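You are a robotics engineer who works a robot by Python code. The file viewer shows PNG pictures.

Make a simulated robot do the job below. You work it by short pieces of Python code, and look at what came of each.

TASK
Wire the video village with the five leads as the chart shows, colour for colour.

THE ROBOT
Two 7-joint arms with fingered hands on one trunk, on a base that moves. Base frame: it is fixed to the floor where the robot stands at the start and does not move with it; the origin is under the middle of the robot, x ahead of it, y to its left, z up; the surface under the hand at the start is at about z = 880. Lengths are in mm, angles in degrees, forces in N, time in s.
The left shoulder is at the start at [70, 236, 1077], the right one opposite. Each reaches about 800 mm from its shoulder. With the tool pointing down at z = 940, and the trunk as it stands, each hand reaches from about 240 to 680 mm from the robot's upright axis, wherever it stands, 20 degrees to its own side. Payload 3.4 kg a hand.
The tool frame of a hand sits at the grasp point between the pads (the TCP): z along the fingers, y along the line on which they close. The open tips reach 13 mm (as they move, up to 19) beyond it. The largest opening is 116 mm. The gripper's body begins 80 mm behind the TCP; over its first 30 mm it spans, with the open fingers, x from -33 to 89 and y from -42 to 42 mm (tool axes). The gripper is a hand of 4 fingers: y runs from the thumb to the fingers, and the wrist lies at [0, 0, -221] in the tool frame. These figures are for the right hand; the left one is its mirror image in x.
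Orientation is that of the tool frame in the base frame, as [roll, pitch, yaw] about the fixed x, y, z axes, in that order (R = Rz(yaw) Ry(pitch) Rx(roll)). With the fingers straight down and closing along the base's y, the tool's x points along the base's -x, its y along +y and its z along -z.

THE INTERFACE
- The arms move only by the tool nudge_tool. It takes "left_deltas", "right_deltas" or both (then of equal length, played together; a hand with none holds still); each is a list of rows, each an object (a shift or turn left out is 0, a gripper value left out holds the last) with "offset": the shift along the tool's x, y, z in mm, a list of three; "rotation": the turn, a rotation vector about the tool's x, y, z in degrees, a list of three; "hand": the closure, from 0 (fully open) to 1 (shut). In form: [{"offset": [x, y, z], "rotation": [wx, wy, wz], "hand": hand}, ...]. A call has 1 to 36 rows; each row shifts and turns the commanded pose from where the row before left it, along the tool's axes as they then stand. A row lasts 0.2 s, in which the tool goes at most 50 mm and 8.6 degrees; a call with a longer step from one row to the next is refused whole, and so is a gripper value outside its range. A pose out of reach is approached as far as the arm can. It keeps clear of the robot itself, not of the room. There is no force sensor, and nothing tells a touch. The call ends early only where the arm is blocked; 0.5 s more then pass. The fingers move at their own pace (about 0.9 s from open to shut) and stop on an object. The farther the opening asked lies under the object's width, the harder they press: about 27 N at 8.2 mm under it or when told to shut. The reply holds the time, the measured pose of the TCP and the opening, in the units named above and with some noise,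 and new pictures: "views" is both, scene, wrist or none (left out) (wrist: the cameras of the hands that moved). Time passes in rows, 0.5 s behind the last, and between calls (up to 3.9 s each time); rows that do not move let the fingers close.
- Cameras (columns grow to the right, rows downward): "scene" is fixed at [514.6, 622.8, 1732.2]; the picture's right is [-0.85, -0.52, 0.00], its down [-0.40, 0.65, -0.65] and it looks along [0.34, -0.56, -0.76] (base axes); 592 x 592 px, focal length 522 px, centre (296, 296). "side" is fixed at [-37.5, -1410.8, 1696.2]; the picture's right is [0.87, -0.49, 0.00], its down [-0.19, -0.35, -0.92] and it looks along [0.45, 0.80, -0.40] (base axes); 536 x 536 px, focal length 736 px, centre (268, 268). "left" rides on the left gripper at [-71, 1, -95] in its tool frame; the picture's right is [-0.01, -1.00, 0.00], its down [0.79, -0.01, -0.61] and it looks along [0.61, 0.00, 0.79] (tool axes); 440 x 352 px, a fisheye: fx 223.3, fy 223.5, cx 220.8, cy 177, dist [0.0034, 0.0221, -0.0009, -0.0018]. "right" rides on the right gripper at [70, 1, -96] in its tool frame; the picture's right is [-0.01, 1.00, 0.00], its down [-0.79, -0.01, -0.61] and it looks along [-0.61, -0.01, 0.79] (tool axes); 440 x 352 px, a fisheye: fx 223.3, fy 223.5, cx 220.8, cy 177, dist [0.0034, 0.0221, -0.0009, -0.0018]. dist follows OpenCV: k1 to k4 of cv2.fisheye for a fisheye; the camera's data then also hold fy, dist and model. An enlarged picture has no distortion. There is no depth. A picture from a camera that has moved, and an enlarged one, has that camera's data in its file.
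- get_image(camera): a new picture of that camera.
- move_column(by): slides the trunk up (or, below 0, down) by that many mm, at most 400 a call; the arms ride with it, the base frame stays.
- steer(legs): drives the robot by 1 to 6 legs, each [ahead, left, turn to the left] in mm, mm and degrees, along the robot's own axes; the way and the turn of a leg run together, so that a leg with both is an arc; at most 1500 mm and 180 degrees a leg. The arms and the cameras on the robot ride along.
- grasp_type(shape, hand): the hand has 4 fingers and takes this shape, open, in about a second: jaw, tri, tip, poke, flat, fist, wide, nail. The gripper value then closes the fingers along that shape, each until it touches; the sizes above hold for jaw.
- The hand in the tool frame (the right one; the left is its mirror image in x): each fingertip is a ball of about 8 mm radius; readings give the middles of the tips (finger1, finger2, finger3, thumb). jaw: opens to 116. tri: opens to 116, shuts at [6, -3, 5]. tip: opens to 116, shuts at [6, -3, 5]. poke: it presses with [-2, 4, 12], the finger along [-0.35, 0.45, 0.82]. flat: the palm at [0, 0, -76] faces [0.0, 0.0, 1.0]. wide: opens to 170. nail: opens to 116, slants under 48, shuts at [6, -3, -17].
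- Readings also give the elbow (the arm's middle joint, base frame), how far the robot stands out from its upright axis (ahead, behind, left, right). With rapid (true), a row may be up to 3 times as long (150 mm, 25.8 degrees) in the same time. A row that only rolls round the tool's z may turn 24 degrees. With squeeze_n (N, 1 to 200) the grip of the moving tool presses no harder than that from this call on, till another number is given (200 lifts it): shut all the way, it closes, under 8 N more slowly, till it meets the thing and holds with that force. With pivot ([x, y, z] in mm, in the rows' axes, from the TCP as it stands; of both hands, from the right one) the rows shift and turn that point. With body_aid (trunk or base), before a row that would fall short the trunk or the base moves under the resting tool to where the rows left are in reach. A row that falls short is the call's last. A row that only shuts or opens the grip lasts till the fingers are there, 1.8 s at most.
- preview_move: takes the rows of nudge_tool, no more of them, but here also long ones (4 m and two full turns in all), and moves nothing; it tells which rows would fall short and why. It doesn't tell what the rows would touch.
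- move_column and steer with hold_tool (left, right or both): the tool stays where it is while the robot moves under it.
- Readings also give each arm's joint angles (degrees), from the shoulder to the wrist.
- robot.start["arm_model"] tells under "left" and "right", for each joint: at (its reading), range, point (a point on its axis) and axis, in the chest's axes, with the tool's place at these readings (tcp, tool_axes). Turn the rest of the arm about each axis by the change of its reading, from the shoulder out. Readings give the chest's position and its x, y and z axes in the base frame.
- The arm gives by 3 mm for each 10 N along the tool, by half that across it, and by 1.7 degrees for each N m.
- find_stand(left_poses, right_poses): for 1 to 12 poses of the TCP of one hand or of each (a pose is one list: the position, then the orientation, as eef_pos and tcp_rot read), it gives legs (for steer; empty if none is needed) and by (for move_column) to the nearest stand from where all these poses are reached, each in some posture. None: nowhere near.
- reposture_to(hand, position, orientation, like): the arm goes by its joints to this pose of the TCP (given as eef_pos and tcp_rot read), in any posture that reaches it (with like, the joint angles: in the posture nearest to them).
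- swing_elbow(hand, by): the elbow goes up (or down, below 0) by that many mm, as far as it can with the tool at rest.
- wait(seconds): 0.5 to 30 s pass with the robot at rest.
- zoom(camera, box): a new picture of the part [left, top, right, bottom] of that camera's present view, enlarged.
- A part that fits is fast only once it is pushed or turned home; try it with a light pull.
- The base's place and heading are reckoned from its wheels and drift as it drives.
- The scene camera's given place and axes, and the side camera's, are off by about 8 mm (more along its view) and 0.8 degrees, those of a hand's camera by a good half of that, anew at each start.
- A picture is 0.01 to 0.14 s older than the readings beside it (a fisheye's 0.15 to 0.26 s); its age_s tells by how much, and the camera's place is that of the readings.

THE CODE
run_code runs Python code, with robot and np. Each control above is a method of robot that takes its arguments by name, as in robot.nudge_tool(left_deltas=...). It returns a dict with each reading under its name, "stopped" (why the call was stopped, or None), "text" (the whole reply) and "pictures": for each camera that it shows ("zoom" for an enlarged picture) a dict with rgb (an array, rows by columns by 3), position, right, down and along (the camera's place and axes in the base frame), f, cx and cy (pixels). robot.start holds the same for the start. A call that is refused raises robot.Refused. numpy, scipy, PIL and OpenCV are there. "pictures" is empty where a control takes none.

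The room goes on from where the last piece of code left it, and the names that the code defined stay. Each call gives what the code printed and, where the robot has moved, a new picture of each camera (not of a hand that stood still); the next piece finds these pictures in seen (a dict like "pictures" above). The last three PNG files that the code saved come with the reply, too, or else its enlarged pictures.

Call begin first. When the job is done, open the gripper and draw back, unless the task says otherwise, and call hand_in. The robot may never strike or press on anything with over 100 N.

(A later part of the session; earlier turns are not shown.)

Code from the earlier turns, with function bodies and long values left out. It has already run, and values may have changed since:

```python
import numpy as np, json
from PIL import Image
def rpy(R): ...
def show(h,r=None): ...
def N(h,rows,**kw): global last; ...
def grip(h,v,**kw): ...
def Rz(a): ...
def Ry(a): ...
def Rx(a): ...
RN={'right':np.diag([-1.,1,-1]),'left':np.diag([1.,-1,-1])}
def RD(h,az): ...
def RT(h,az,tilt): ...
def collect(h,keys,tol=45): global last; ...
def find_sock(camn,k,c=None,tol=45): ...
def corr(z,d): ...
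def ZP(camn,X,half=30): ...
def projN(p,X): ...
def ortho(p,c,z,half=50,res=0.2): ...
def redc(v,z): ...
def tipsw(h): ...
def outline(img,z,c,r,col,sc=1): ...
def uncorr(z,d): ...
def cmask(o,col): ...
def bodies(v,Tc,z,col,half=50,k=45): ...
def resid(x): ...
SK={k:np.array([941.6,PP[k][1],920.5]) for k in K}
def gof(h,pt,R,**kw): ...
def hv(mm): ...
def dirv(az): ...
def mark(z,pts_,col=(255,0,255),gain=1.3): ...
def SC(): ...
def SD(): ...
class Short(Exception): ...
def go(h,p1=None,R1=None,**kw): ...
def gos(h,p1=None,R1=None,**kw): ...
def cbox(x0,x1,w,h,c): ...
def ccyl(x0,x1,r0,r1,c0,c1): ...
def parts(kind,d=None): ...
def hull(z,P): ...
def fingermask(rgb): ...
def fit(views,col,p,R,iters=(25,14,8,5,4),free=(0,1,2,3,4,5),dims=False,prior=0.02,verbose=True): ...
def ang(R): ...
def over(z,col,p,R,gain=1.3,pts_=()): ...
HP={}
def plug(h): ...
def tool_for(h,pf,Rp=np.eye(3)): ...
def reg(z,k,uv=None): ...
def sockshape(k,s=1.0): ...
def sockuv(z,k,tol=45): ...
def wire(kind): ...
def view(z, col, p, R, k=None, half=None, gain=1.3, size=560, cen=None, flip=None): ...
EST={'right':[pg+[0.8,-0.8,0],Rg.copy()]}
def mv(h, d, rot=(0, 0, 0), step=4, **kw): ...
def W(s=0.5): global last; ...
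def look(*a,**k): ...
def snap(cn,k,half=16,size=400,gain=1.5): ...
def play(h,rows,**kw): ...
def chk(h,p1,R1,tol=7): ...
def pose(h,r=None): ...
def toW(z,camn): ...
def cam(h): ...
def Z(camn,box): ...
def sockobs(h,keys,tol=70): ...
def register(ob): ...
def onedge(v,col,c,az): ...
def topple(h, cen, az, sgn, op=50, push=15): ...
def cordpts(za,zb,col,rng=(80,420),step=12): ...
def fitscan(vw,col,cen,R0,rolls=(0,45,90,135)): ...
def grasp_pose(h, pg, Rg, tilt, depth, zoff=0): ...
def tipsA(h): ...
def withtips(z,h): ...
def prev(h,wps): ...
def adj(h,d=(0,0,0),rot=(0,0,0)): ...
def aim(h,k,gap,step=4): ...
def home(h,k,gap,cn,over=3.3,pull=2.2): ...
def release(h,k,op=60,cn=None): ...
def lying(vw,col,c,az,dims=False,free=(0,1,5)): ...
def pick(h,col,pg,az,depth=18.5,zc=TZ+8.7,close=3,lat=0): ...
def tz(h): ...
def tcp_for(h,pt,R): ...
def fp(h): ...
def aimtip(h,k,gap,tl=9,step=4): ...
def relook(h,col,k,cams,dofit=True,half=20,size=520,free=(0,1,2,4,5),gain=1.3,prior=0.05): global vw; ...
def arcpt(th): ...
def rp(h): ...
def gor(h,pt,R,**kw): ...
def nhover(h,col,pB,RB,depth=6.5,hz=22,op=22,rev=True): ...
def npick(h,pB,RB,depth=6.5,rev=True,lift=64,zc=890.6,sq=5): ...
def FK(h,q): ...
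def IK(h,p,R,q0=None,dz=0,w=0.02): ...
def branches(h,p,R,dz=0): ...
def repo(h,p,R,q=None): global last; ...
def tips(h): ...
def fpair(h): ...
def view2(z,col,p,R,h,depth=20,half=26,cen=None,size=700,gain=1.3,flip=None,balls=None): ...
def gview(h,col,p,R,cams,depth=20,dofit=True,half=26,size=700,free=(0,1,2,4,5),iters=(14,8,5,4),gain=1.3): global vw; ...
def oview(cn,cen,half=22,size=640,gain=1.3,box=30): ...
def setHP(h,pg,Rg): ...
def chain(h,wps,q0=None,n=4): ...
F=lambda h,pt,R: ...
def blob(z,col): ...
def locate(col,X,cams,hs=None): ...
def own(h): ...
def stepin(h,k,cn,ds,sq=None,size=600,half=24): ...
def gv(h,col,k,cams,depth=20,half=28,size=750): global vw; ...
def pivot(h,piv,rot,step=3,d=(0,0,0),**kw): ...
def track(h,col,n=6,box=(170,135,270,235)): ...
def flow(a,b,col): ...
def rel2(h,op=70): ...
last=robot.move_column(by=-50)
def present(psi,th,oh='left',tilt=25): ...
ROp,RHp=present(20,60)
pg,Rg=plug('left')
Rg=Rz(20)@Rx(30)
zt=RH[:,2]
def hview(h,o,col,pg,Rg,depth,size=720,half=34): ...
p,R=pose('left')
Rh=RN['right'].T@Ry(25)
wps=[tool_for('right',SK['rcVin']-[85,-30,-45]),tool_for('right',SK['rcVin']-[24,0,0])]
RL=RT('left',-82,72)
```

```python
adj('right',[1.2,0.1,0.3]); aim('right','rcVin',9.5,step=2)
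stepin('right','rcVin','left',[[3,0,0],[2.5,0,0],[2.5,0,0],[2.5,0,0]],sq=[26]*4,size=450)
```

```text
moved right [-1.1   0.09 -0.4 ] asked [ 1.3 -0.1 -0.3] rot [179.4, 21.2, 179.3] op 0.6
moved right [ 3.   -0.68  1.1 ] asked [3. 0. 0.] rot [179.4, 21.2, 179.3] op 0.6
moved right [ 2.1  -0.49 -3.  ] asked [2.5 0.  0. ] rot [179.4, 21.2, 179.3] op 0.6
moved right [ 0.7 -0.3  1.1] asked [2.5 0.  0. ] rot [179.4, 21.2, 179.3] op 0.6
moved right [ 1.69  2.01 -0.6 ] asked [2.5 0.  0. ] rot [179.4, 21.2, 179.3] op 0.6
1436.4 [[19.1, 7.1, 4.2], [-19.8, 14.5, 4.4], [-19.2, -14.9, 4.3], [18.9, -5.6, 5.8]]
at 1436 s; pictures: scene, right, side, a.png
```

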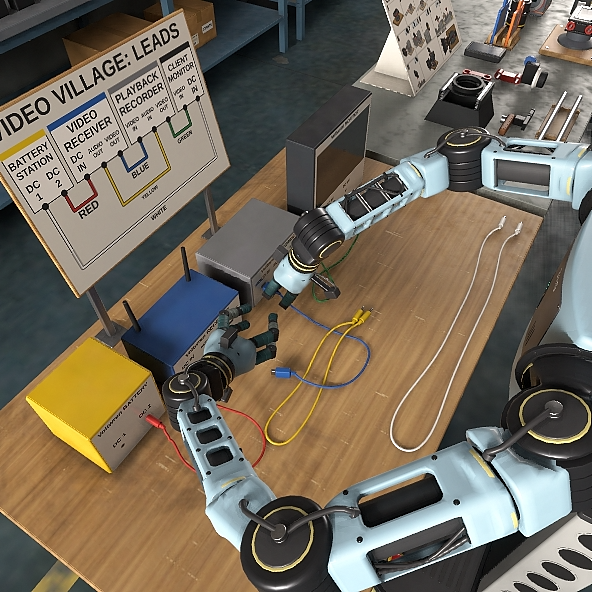

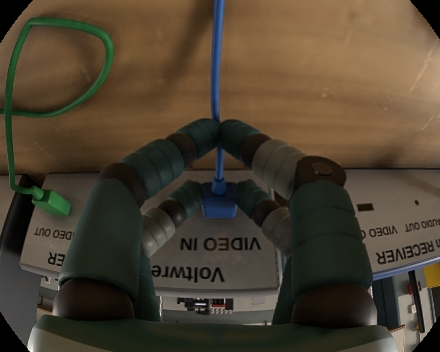

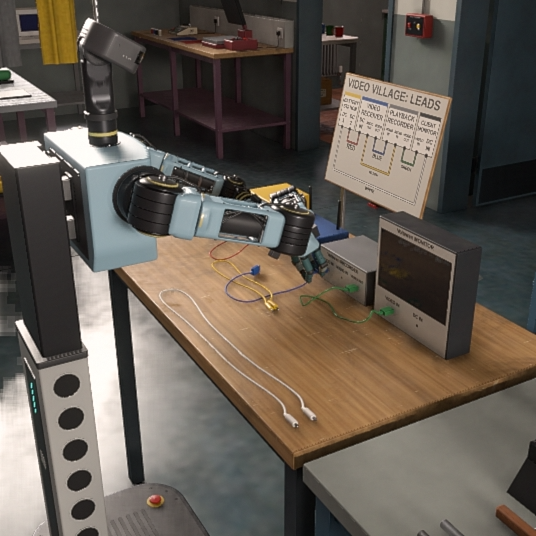

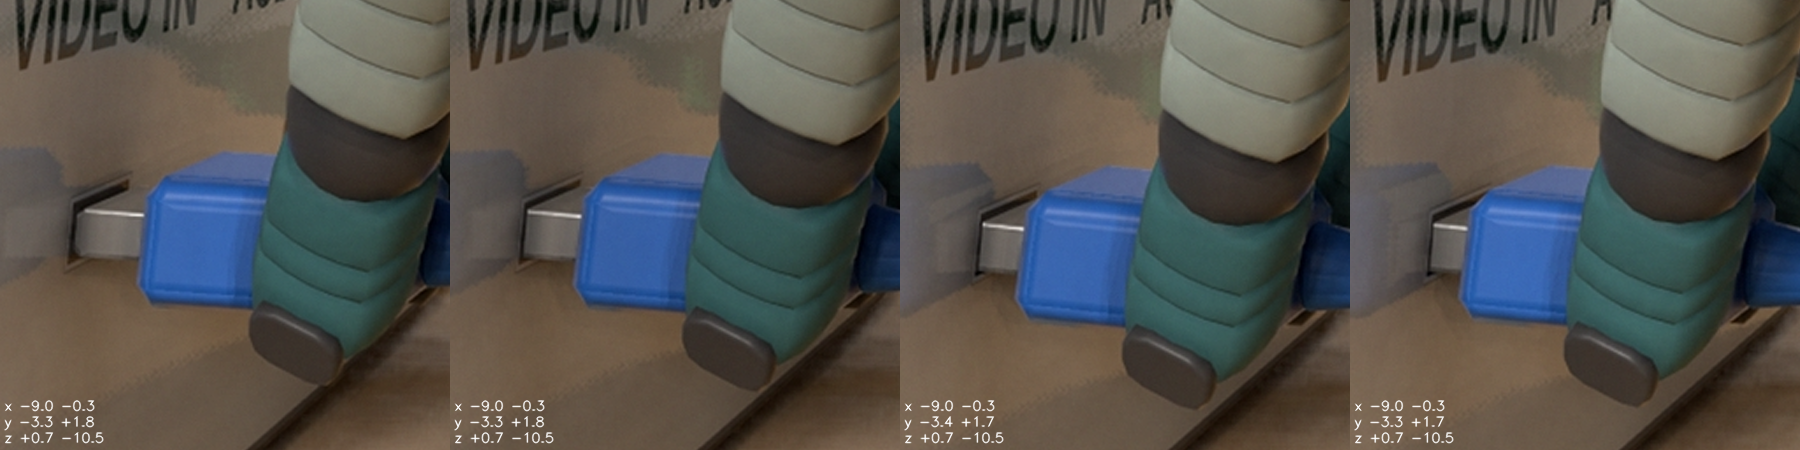

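```python
stepin('right','rcVin','left',[[1.5,0,0.7],[2.0,0,0],[2.0,0,0]],sq=[30]*3,size=600)
```

```text
moved right [ 0.81 -2.3   1.7 ] asked [1.5 0.  0.7] rot [179.3, 21.1, 179.4] op 0.6
moved right [3.4  0.82 0.4 ] asked [2. 0. 0.] rot [179.4, 21.2, 179.4] op 0.6
moved right [-1.5   0.29  0.4 ] asked [2. 0. 0.] rot [179.4, 21.2, 179.3] op 0.6
1440.5 [[19.1, 7.1, 4.2], [-18.6, 15.2, 5.3], [-19.2, -14.9, 4.3], [19.4, -6.4, 4.5]]
at 1441 s; pictures: scene, right, side, a.png
```

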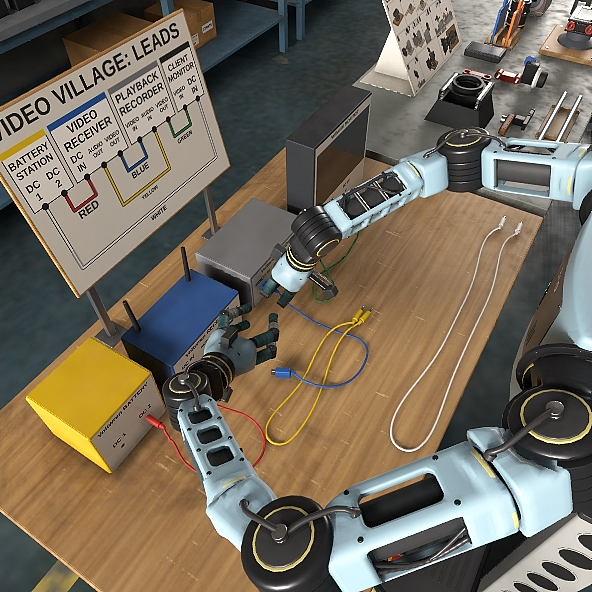

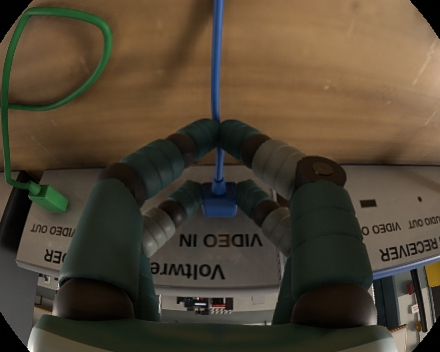

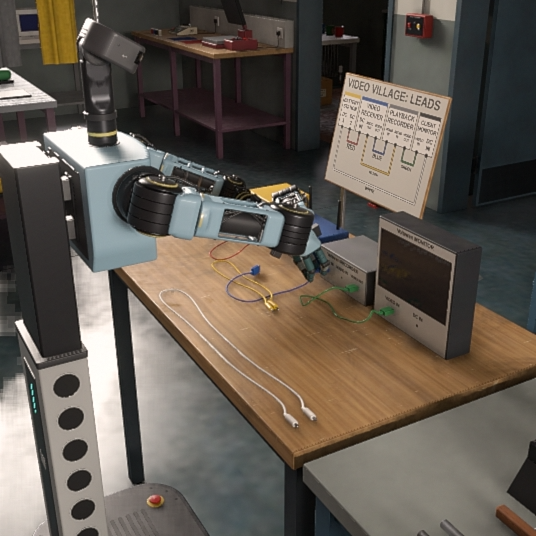

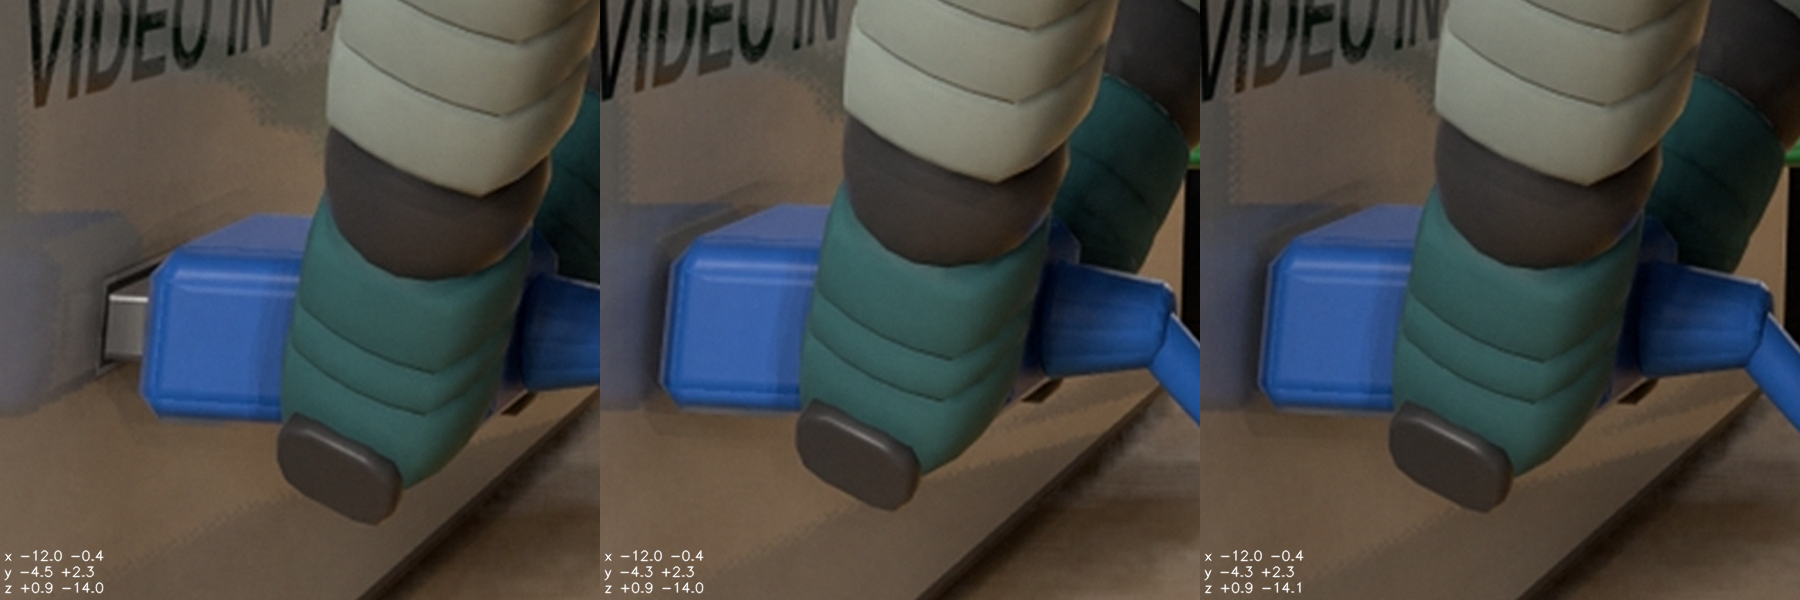

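```python
stepin('right','rcVin','left',[[-6.3,0,-0.4],[-2.3,0,0],[2.3,0,0]],size=400); A=np.array(Image.open('a.png'))
def rel3(h,op=60):
    EST.pop(h,None)
    N(h,[{'hand':hv(w)} for w in (14,22,28,36,46,op)],squeeze_n=200); W(0.6)
    mv(h,[-6,0,22],step=5); mv(h,[-25,0,50],step=12); W(0.6)
rel3('right')
cen=SK['rcVin']-[14,0,0]; z=ZP('left',cen,30)
Image.fromarray(np.hstack([A,view(z,'blue',SK['rcVin'],np.eye(3),half=26,cen=cen,size=400)])).save('a.png')
go('right',[790,-60,1080],RT('right',10,15))
go('left',[840,240,1040],RT('left',-90,50)); go('left',[780,260,1060],RT('left',-130,10)); W(0.7)
X2=np.array([806,186,891.5]); vw=[ZP('left',X2,30),ZP('right',X2,30)]; pb2,Rb2=onedge(vw[:1],'blue',X2,28)
Image.fromarray(np.hstack([view(v,'blue',pb2,Rb2,half=45,cen=X2,size=500) for v in vw])).save('b.png')
```

```text
moved right [-0.2 -0.3 -1.3] asked [-6.3  0.  -0.4] rot [179.4, 21.3, 179.3] op 0.6
moved right [-0.4 -0.   0.2] asked [-2.3  0.   0. ] rot [179.4, 21.3, 179.3] op 0.5
moved right [0.2 0.  0. ] asked [2.3 0.  0. ] rot [179.4, 21.1, 179.4] op 0.5
1445.3 [[19.2, 6.2, 4.9], [-19.7, 16.4, 5.0], [-19.2, -14.9, 4.3], [17.8, -4.4, 5.3]]
moved right [-5.7   0.27 22.  ] asked [-6.  0. 22.] rot [179.4, 21.3, 179.3] op 59.4
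moved right [-24.1    0.35  50.  ] asked [-25.   0.  50.] rot [179.4, 21.3, 179.3] op 59.5
blue front [813.4  193.57 891.5 ] az 25.8 pitch(up) 0.0 roll 90.0 n [101] rms 0.54
at 1459 s; pictures: scene, right, left, side, a.png, b.png
```

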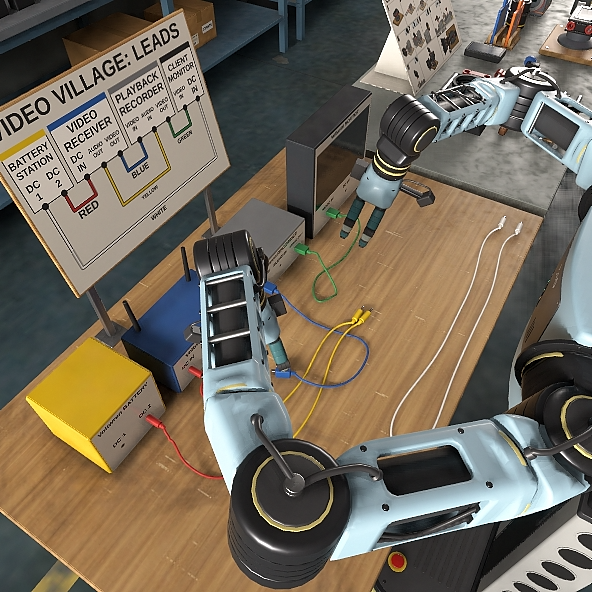

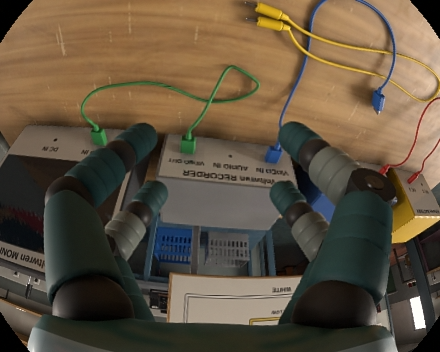

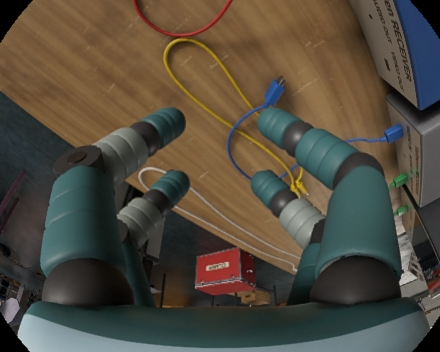

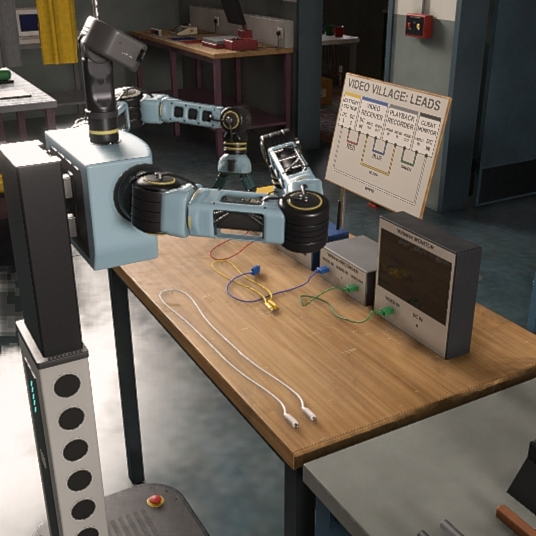

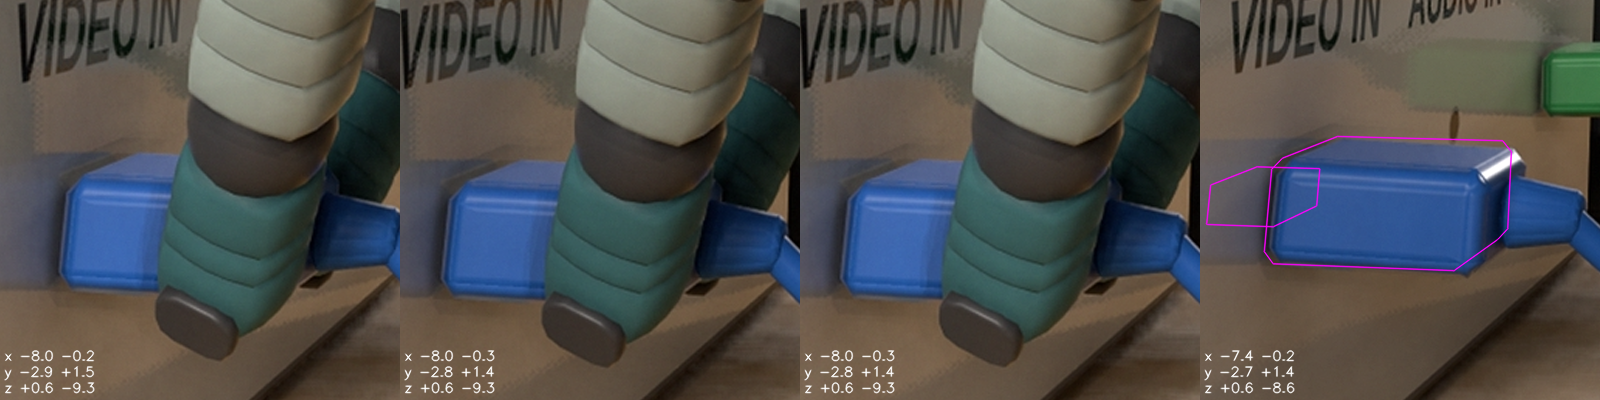

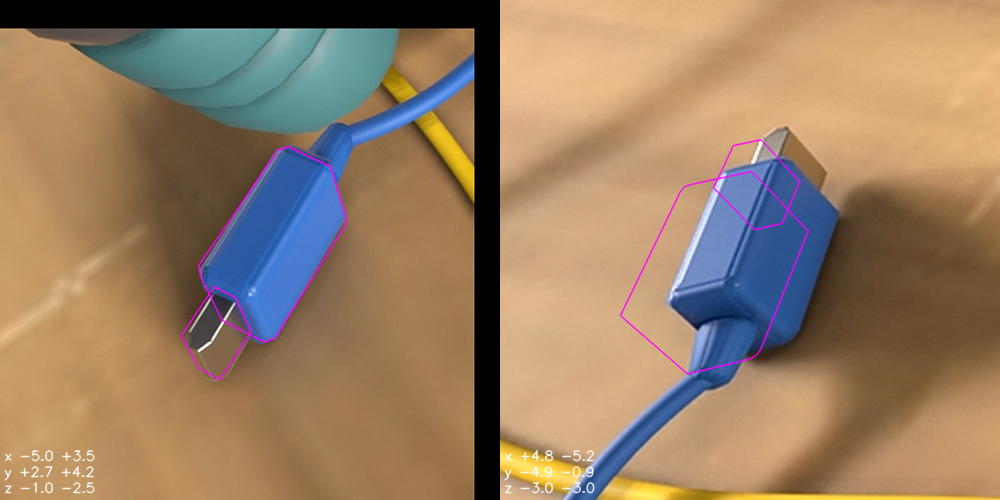

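```python
az2=27; RO0=RD('left',az2+180); pb2=np.array([814.2,194,891.5]); Rb2=Rz(az2)@Rx(90)
pt=pb2-6.5*Rb2[:,0]+2.0*dirv(az2-90)
gof('left',pt+[0,0,90],RO0); grip('left',hv(24),squeeze_n=200); gof('left',pt+[0,0,30],RO0,step=12); W(0.7); show('left')
cen=pb2-13*Rb2[:,0]; z=ZP('left',cen,50); pb2,Rb2=fit([z],'blue',pb2,Rb2,iters=(25,14,8,5,4),free=(0,2,4))
Image.fromarray(view2(z,'blue',pb2,Rb2,'left',6.5,40,size=700)).save('a.png'); print(fp('left'))
```

```text
left [822.9, 197.8, 926.6] [-179.7, -0.3, -153.4] op 23.2 J [93.4, 33.7, -111.5, 93.2, -88.0, 70.0, -5.2] elb [647.8, 428.4, 1252.1] stop None
blue front [814.11 193.06 891.5 ] az 27.8 pitch(up) -0.0 roll 90.0 n [138] rms 0.14 
[806.57 188.62 922.2 ]
at 1465 s; pictures: scene, left, side, a.png
```

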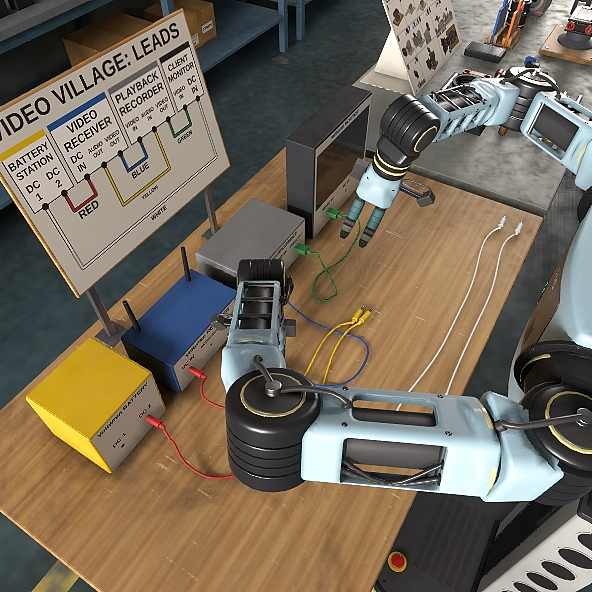

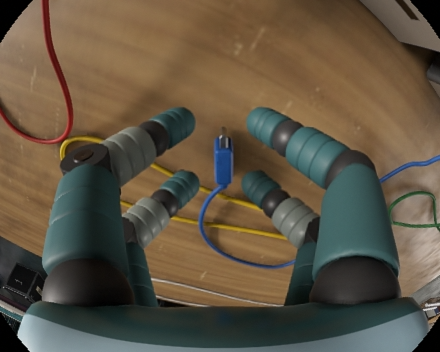

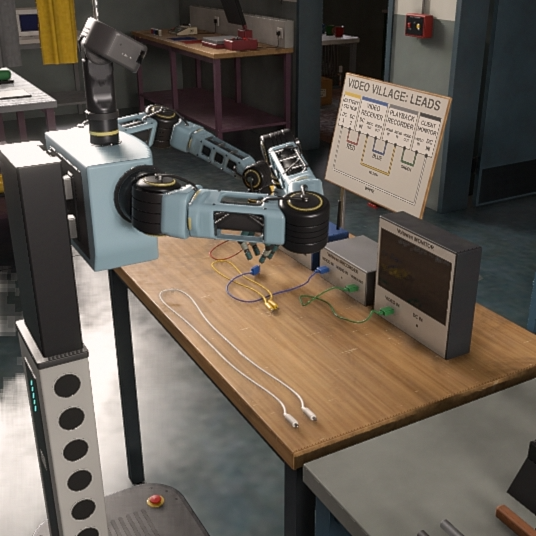

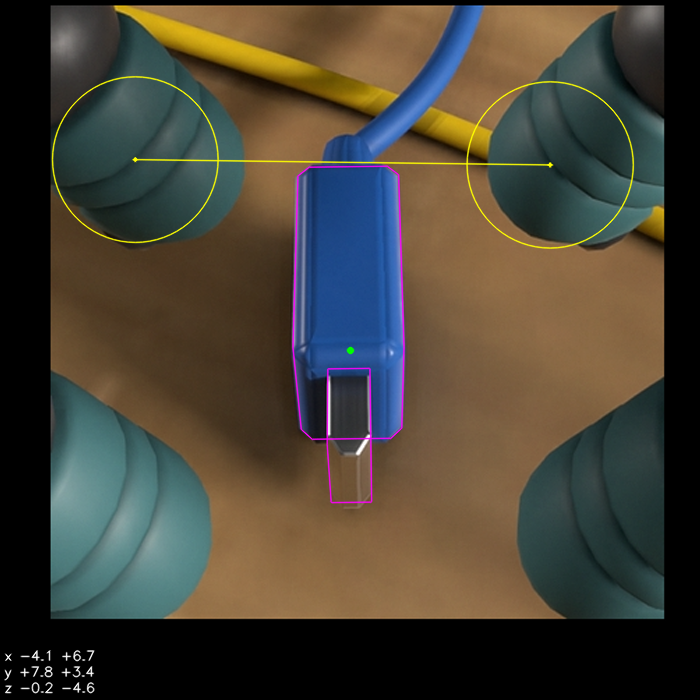

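```python
az2=27.5; p,R=pose('left'); d=2.5*dirv(az2)+1.8*dirv(az2-90)+[0,0,893.0-fp('left')[2]]
go('left',p+d,None,step=6); grip('left',1,squeeze_n=16); W(0.6); b=own('left'); print(last['left_fingertips'])
m=fp('left'); Rp=Rz(az2)@Rx(90); setHP('left',m+6.5*Rp[:,0]-[0,0,1.5],Rp)
mv('left',[-3,0,45],step=8); PH=np.array([815,150,965.])
gof('left',PH,ROp,step=12,astep=5); show('left')
pg,Rg=plug('left'); print(pg,ang(Rg)); Rg=Rz(20)@Rx(30)
pH,RH=grasp_pose('right',pg,Rg,25,20.5,0); zt=RH[:,2]
grip('right',hv(38),squeeze_n=200)
go('right',pH-130*zt,RH); go('right',pH-45*zt-2.3*RH[:,1],RH,step=12); go('right',pH-14*zt-2.3*RH[:,1],RH,step=6); show('right')
vw=hview('right','left','blue',pg,Rg,20.5)
```

```text
[[-18.5, 7.3, 4.9], [19.1, 12.2, 4.2], [18.4, -9.7, 4.4], [-18.8, -3.0, 3.8]]
[12.49  0.07  5.97] [-179.45   -0.3    90.2 ]
moved left [-2.7   0.28 45.4 ] asked [-3.  0. 45.] rot [-179.7, -0.3, -153.4] op 0.0
left [830.9, 161.4, 966.3] [-120.2, -0.1, -160.2] op 0.0 J [60.6, 61.1, -85.9, 103.8, -53.1, 26.4, -67.0] elb [539.2, 521.6, 1179.8] stop None
[821.77 151.8  963.26] (np.float64(20.68741812777135), np.float64(-0.4219757662034913), np.float64(30.401006765486603))
right [778.5, 129.6, 970.5] [147.7, 21.5, -173.5] op 38.2 J [62.4, 30.4, -79.9, 110.9, 57.8, -56.8, -22.8] elb [628.8, -287.5, 1135.3] stop None
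at 1482 s; pictures: scene, right, left, side, a.png
```

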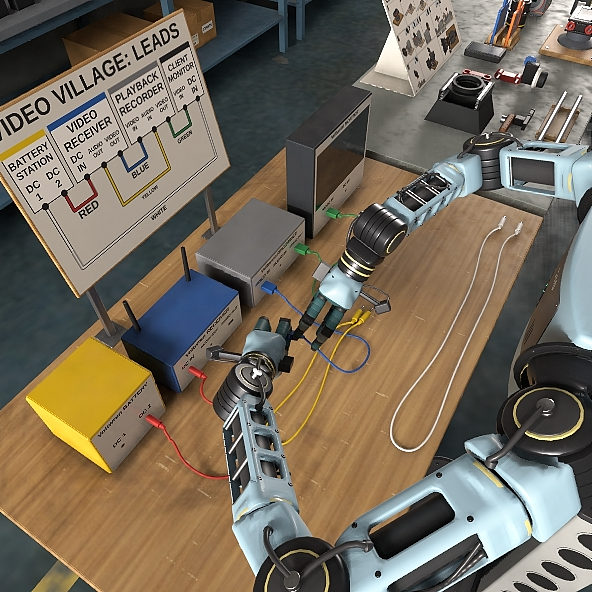

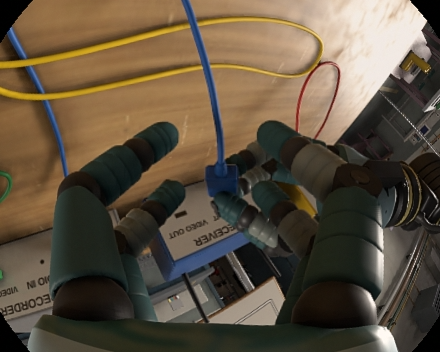

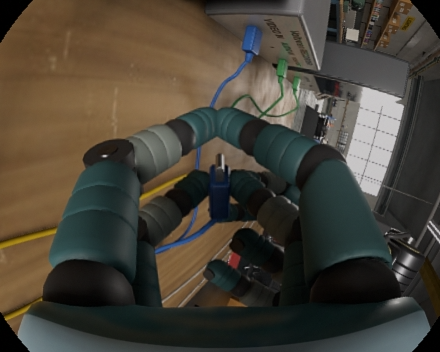

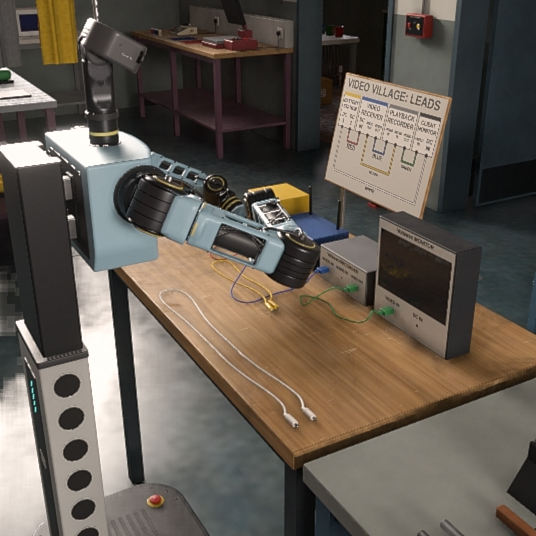

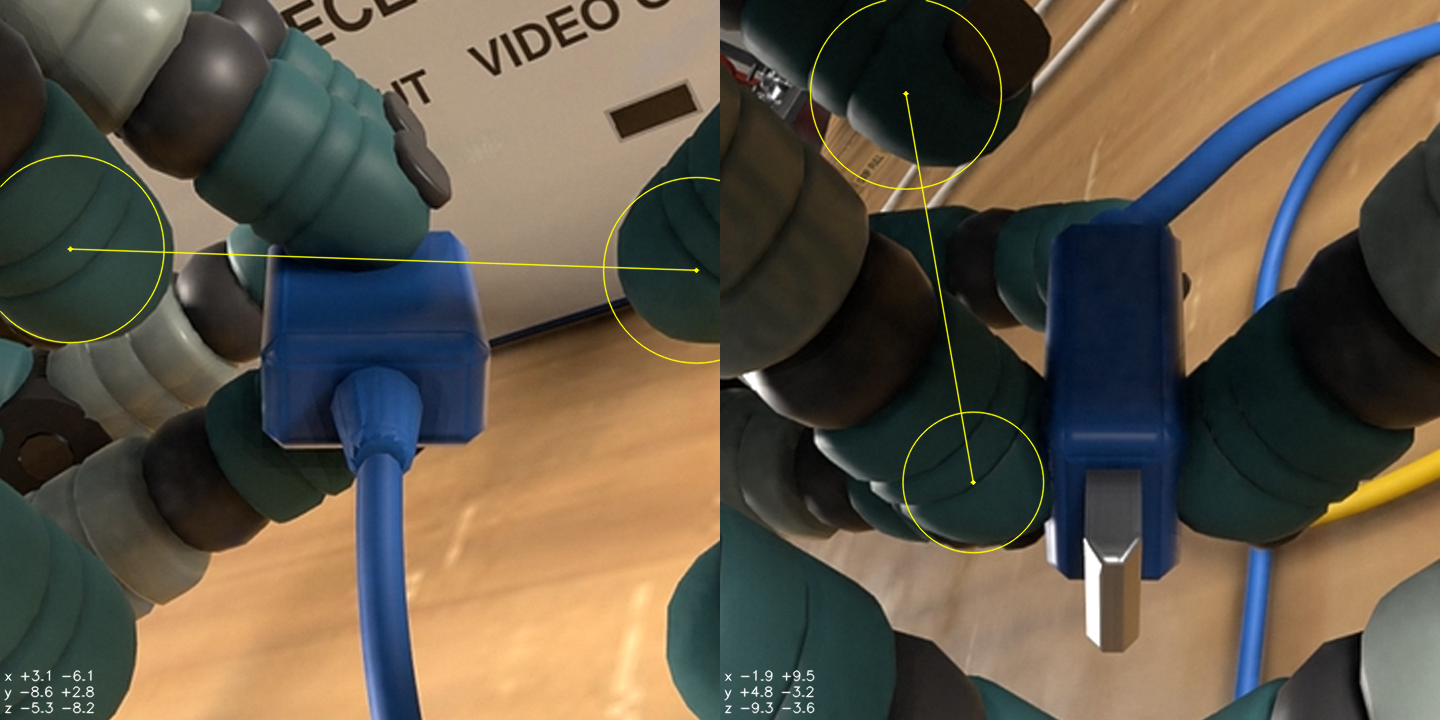

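```python
p,R=pose('right'); go('right',p+17.2*zt-1.0*Rg[:,0]+1.7*RH[:,1],None,step=4); grip('right',hv(29))
vw=hview('right','left','blue',pg,Rg,20.5,size=600)
```

```text
at 1486 s; pictures: scene, right, side, a.png
```

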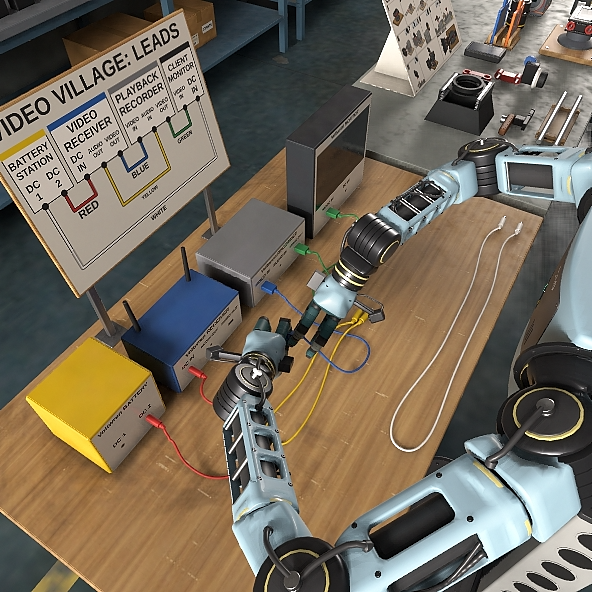

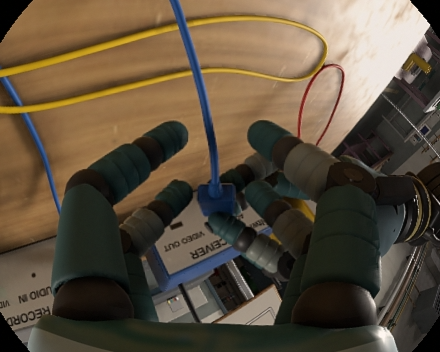

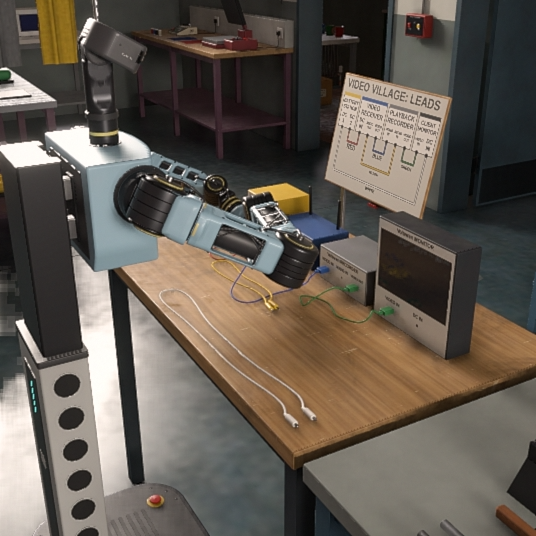

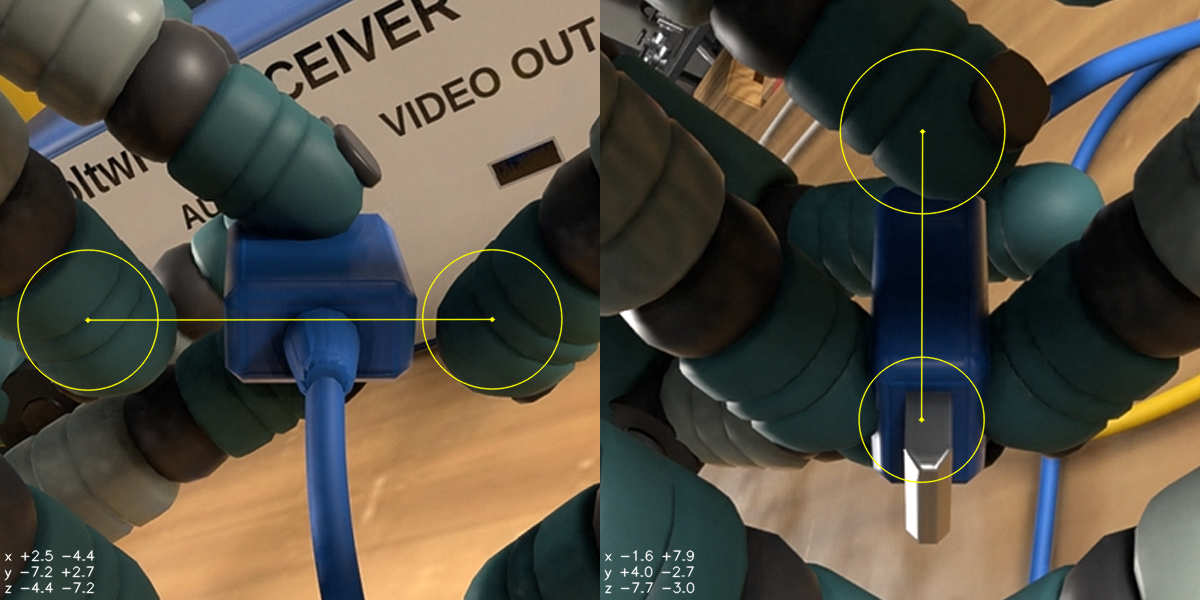

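```python
p,R=pose('right'); go('right',p-2.0*zt-1.0*Rg[:,0]-1.4*RH[:,1],None,step=2)
grip('right',1,squeeze_n=20); print(last['right_fingertips'])
N('left',[{'hand':hv(w)} for w in (14,20,26,30)]); W(0.5)
p,R=pose('left'); go('left',p-45*R[:,2]+4*Rg[:,0],None,step=8)
Rh=RN['right'].T@Ry(23); HP['right']=(np.array([-19,0,4.0])+20*Rh[:,0],Rh)
go('left',[830,310,1050],RT('left',-130,35))
wps=[tool_for('right',SK['rxV']-[85,0,-45]),tool_for('right',SK['rxV']-[28,0,0])]
go('right',*wps[0],step=12,astep=5); go('right',*wps[1],step=10); show('right')
RL=RT('left',-82,72)
go('left',[845,340,1035],RL); grip('left',hv(34)); go('left',[860,288,995],RL,step=12); show('left')
EST['right']=list(plug('right'))
look('right','blue','rxV',['right','left'],half=28,size=700)
```

```text
[[18.5, 8.6, 6.1], [-19.1, 16.4, 4.0], [-19.3, -15.0, 3.9], [19.0, -5.6, 6.2]]
right [873.7, 158.5, 914.7] [-179.9, 23.0, 179.6] op 0.4 J [69.8, -5.5, -88.0, 64.5, 47.8, -78.0, -15.4] elb [660.1, -117.3, 1156.6] stop None
left [861.7, 287.3, 994.1] [179.9, -72.1, -82.4] op 34.0 J [61.3, 59.6, -81.9, 70.5, -19.7, 66.8, -15.3] elb [548.5, 521.8, 1174.3] stop None
right [0.61 0.94 1.86]
left [-0.04 -0.13  0.55]
est [-27.9    0.38  -1.66] [-0.1  0.  -0.1]
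at 1510 s; pictures: scene, right, left, side, a.png
```

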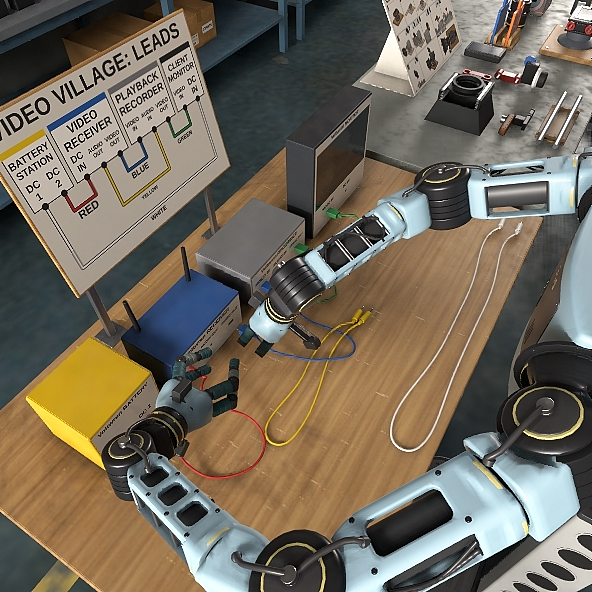

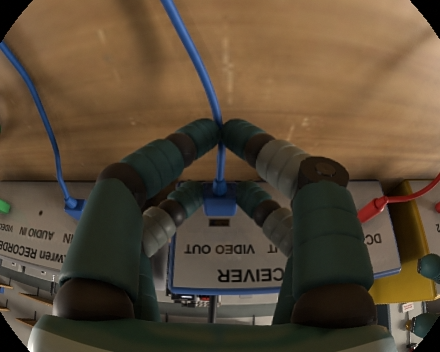

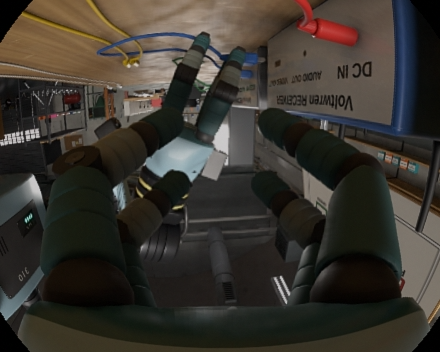

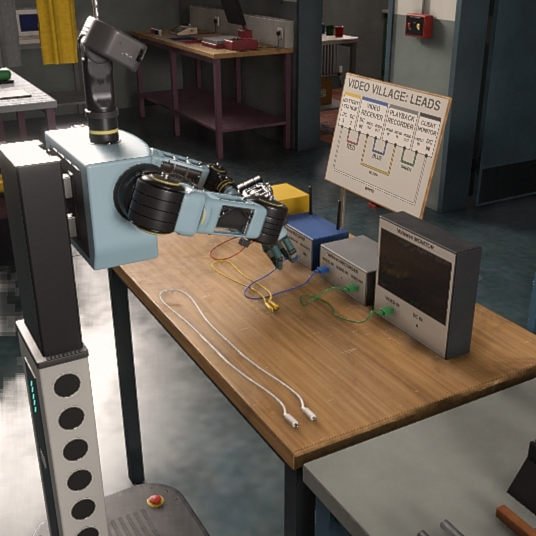

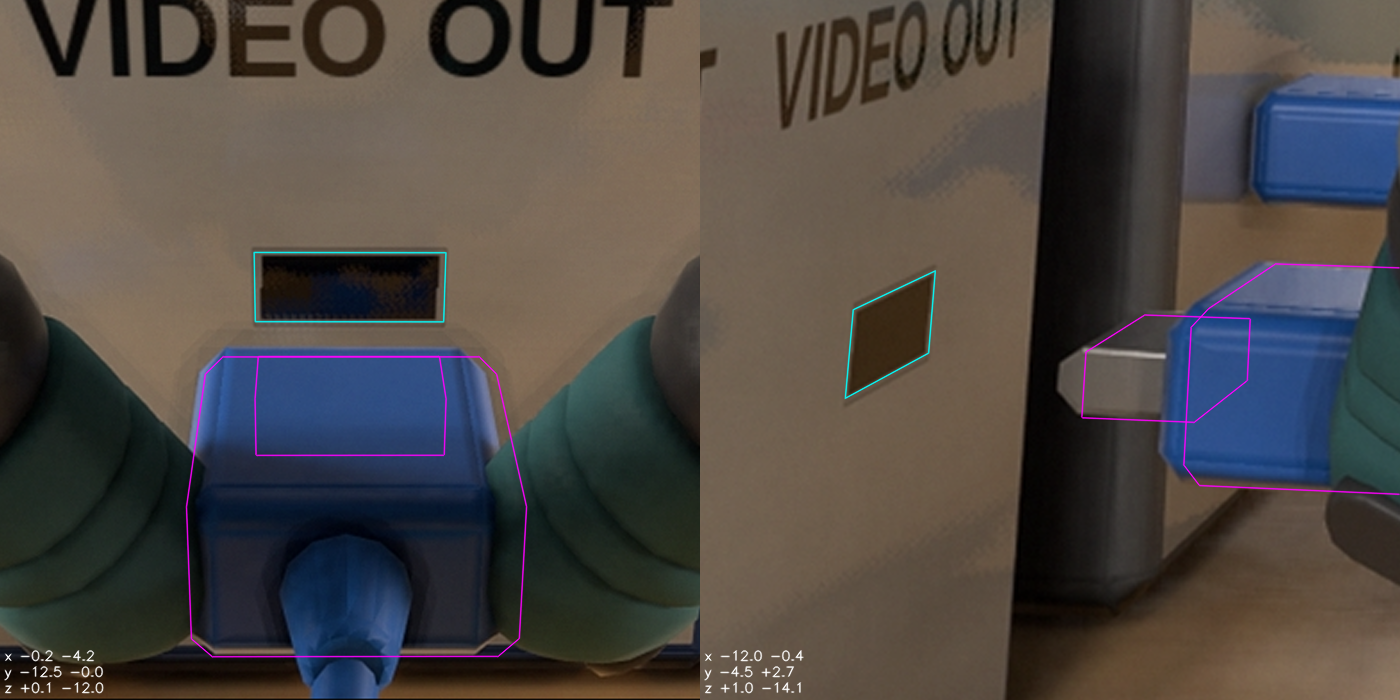

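```python
adj('right',[1.6,0.7,0.4]); aim('right','rxV',12.5,step=4)
look('right','blue','rxV',['right','left'],half=20,size=700)
```

```text
moved right [15.2  -0.51  0.7 ] asked [13.8  -1.14  1.26] rot [-179.9, 23.0, 179.6] op 0.4
no socket
right None
no socket
left None
est [-12.5   0.    0. ] [ 0. -0.  0.]
at 1512 s; pictures: scene, right, side, a.png
```

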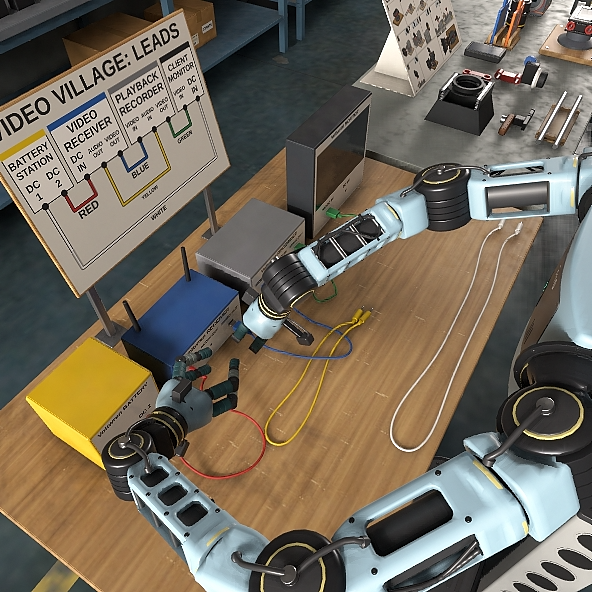

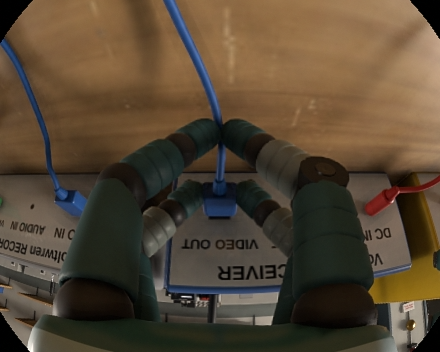

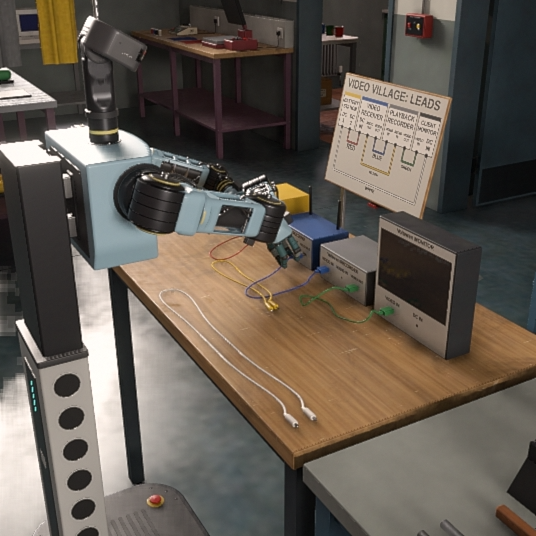

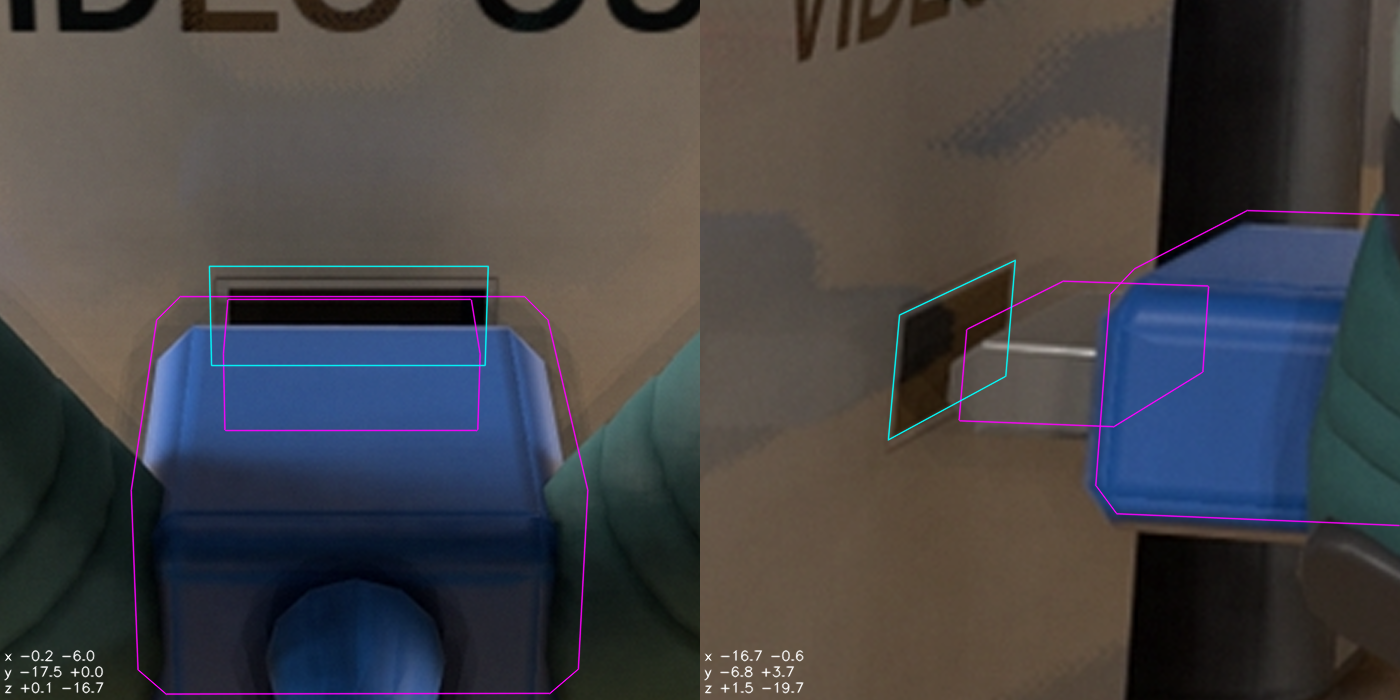

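```python
adj('right',[0.2,0.6,-0.6]); aim('right','rxV',9.5,step=2)
stepin('right','rxV','left',[[3,0,0],[2.5,0,0.2],[2.5,0,0.3],[2.5,0,0.2]],sq=[28]*4,size=450)
```

```text
moved right [2.   0.01 2.2 ] asked [ 2.8 -0.6  0.6] rot [180.0, 23.0, 179.6] op 0.4
moved right [ 2.6  -0.18  0.  ] asked [3. 0. 0.] rot [180.0, 23.0, 179.6] op 0.2
moved right [-0.31  1.   -0.2 ] asked [2.5 0.  0.2] rot [180.0, 23.0, 179.6] op 0.2
moved right [ 2.41 -2.09  0.8 ] asked [2.5 0.  0.3] rot [180.0, 22.9, 179.6] op 0.2
moved right [ 0.3  0.2 -0.3] asked [2.5 0.  0.2] rot [180.0, 22.9, 179.5] op 0.2
1518.6 [[18.5, 8.6, 6.1], [-19.1, 16.4, 4.0], [-19.4, -14.6, 3.9], [19.0, -5.6, 6.2]]
at 1519 s; pictures: scene, right, side, a.png
```

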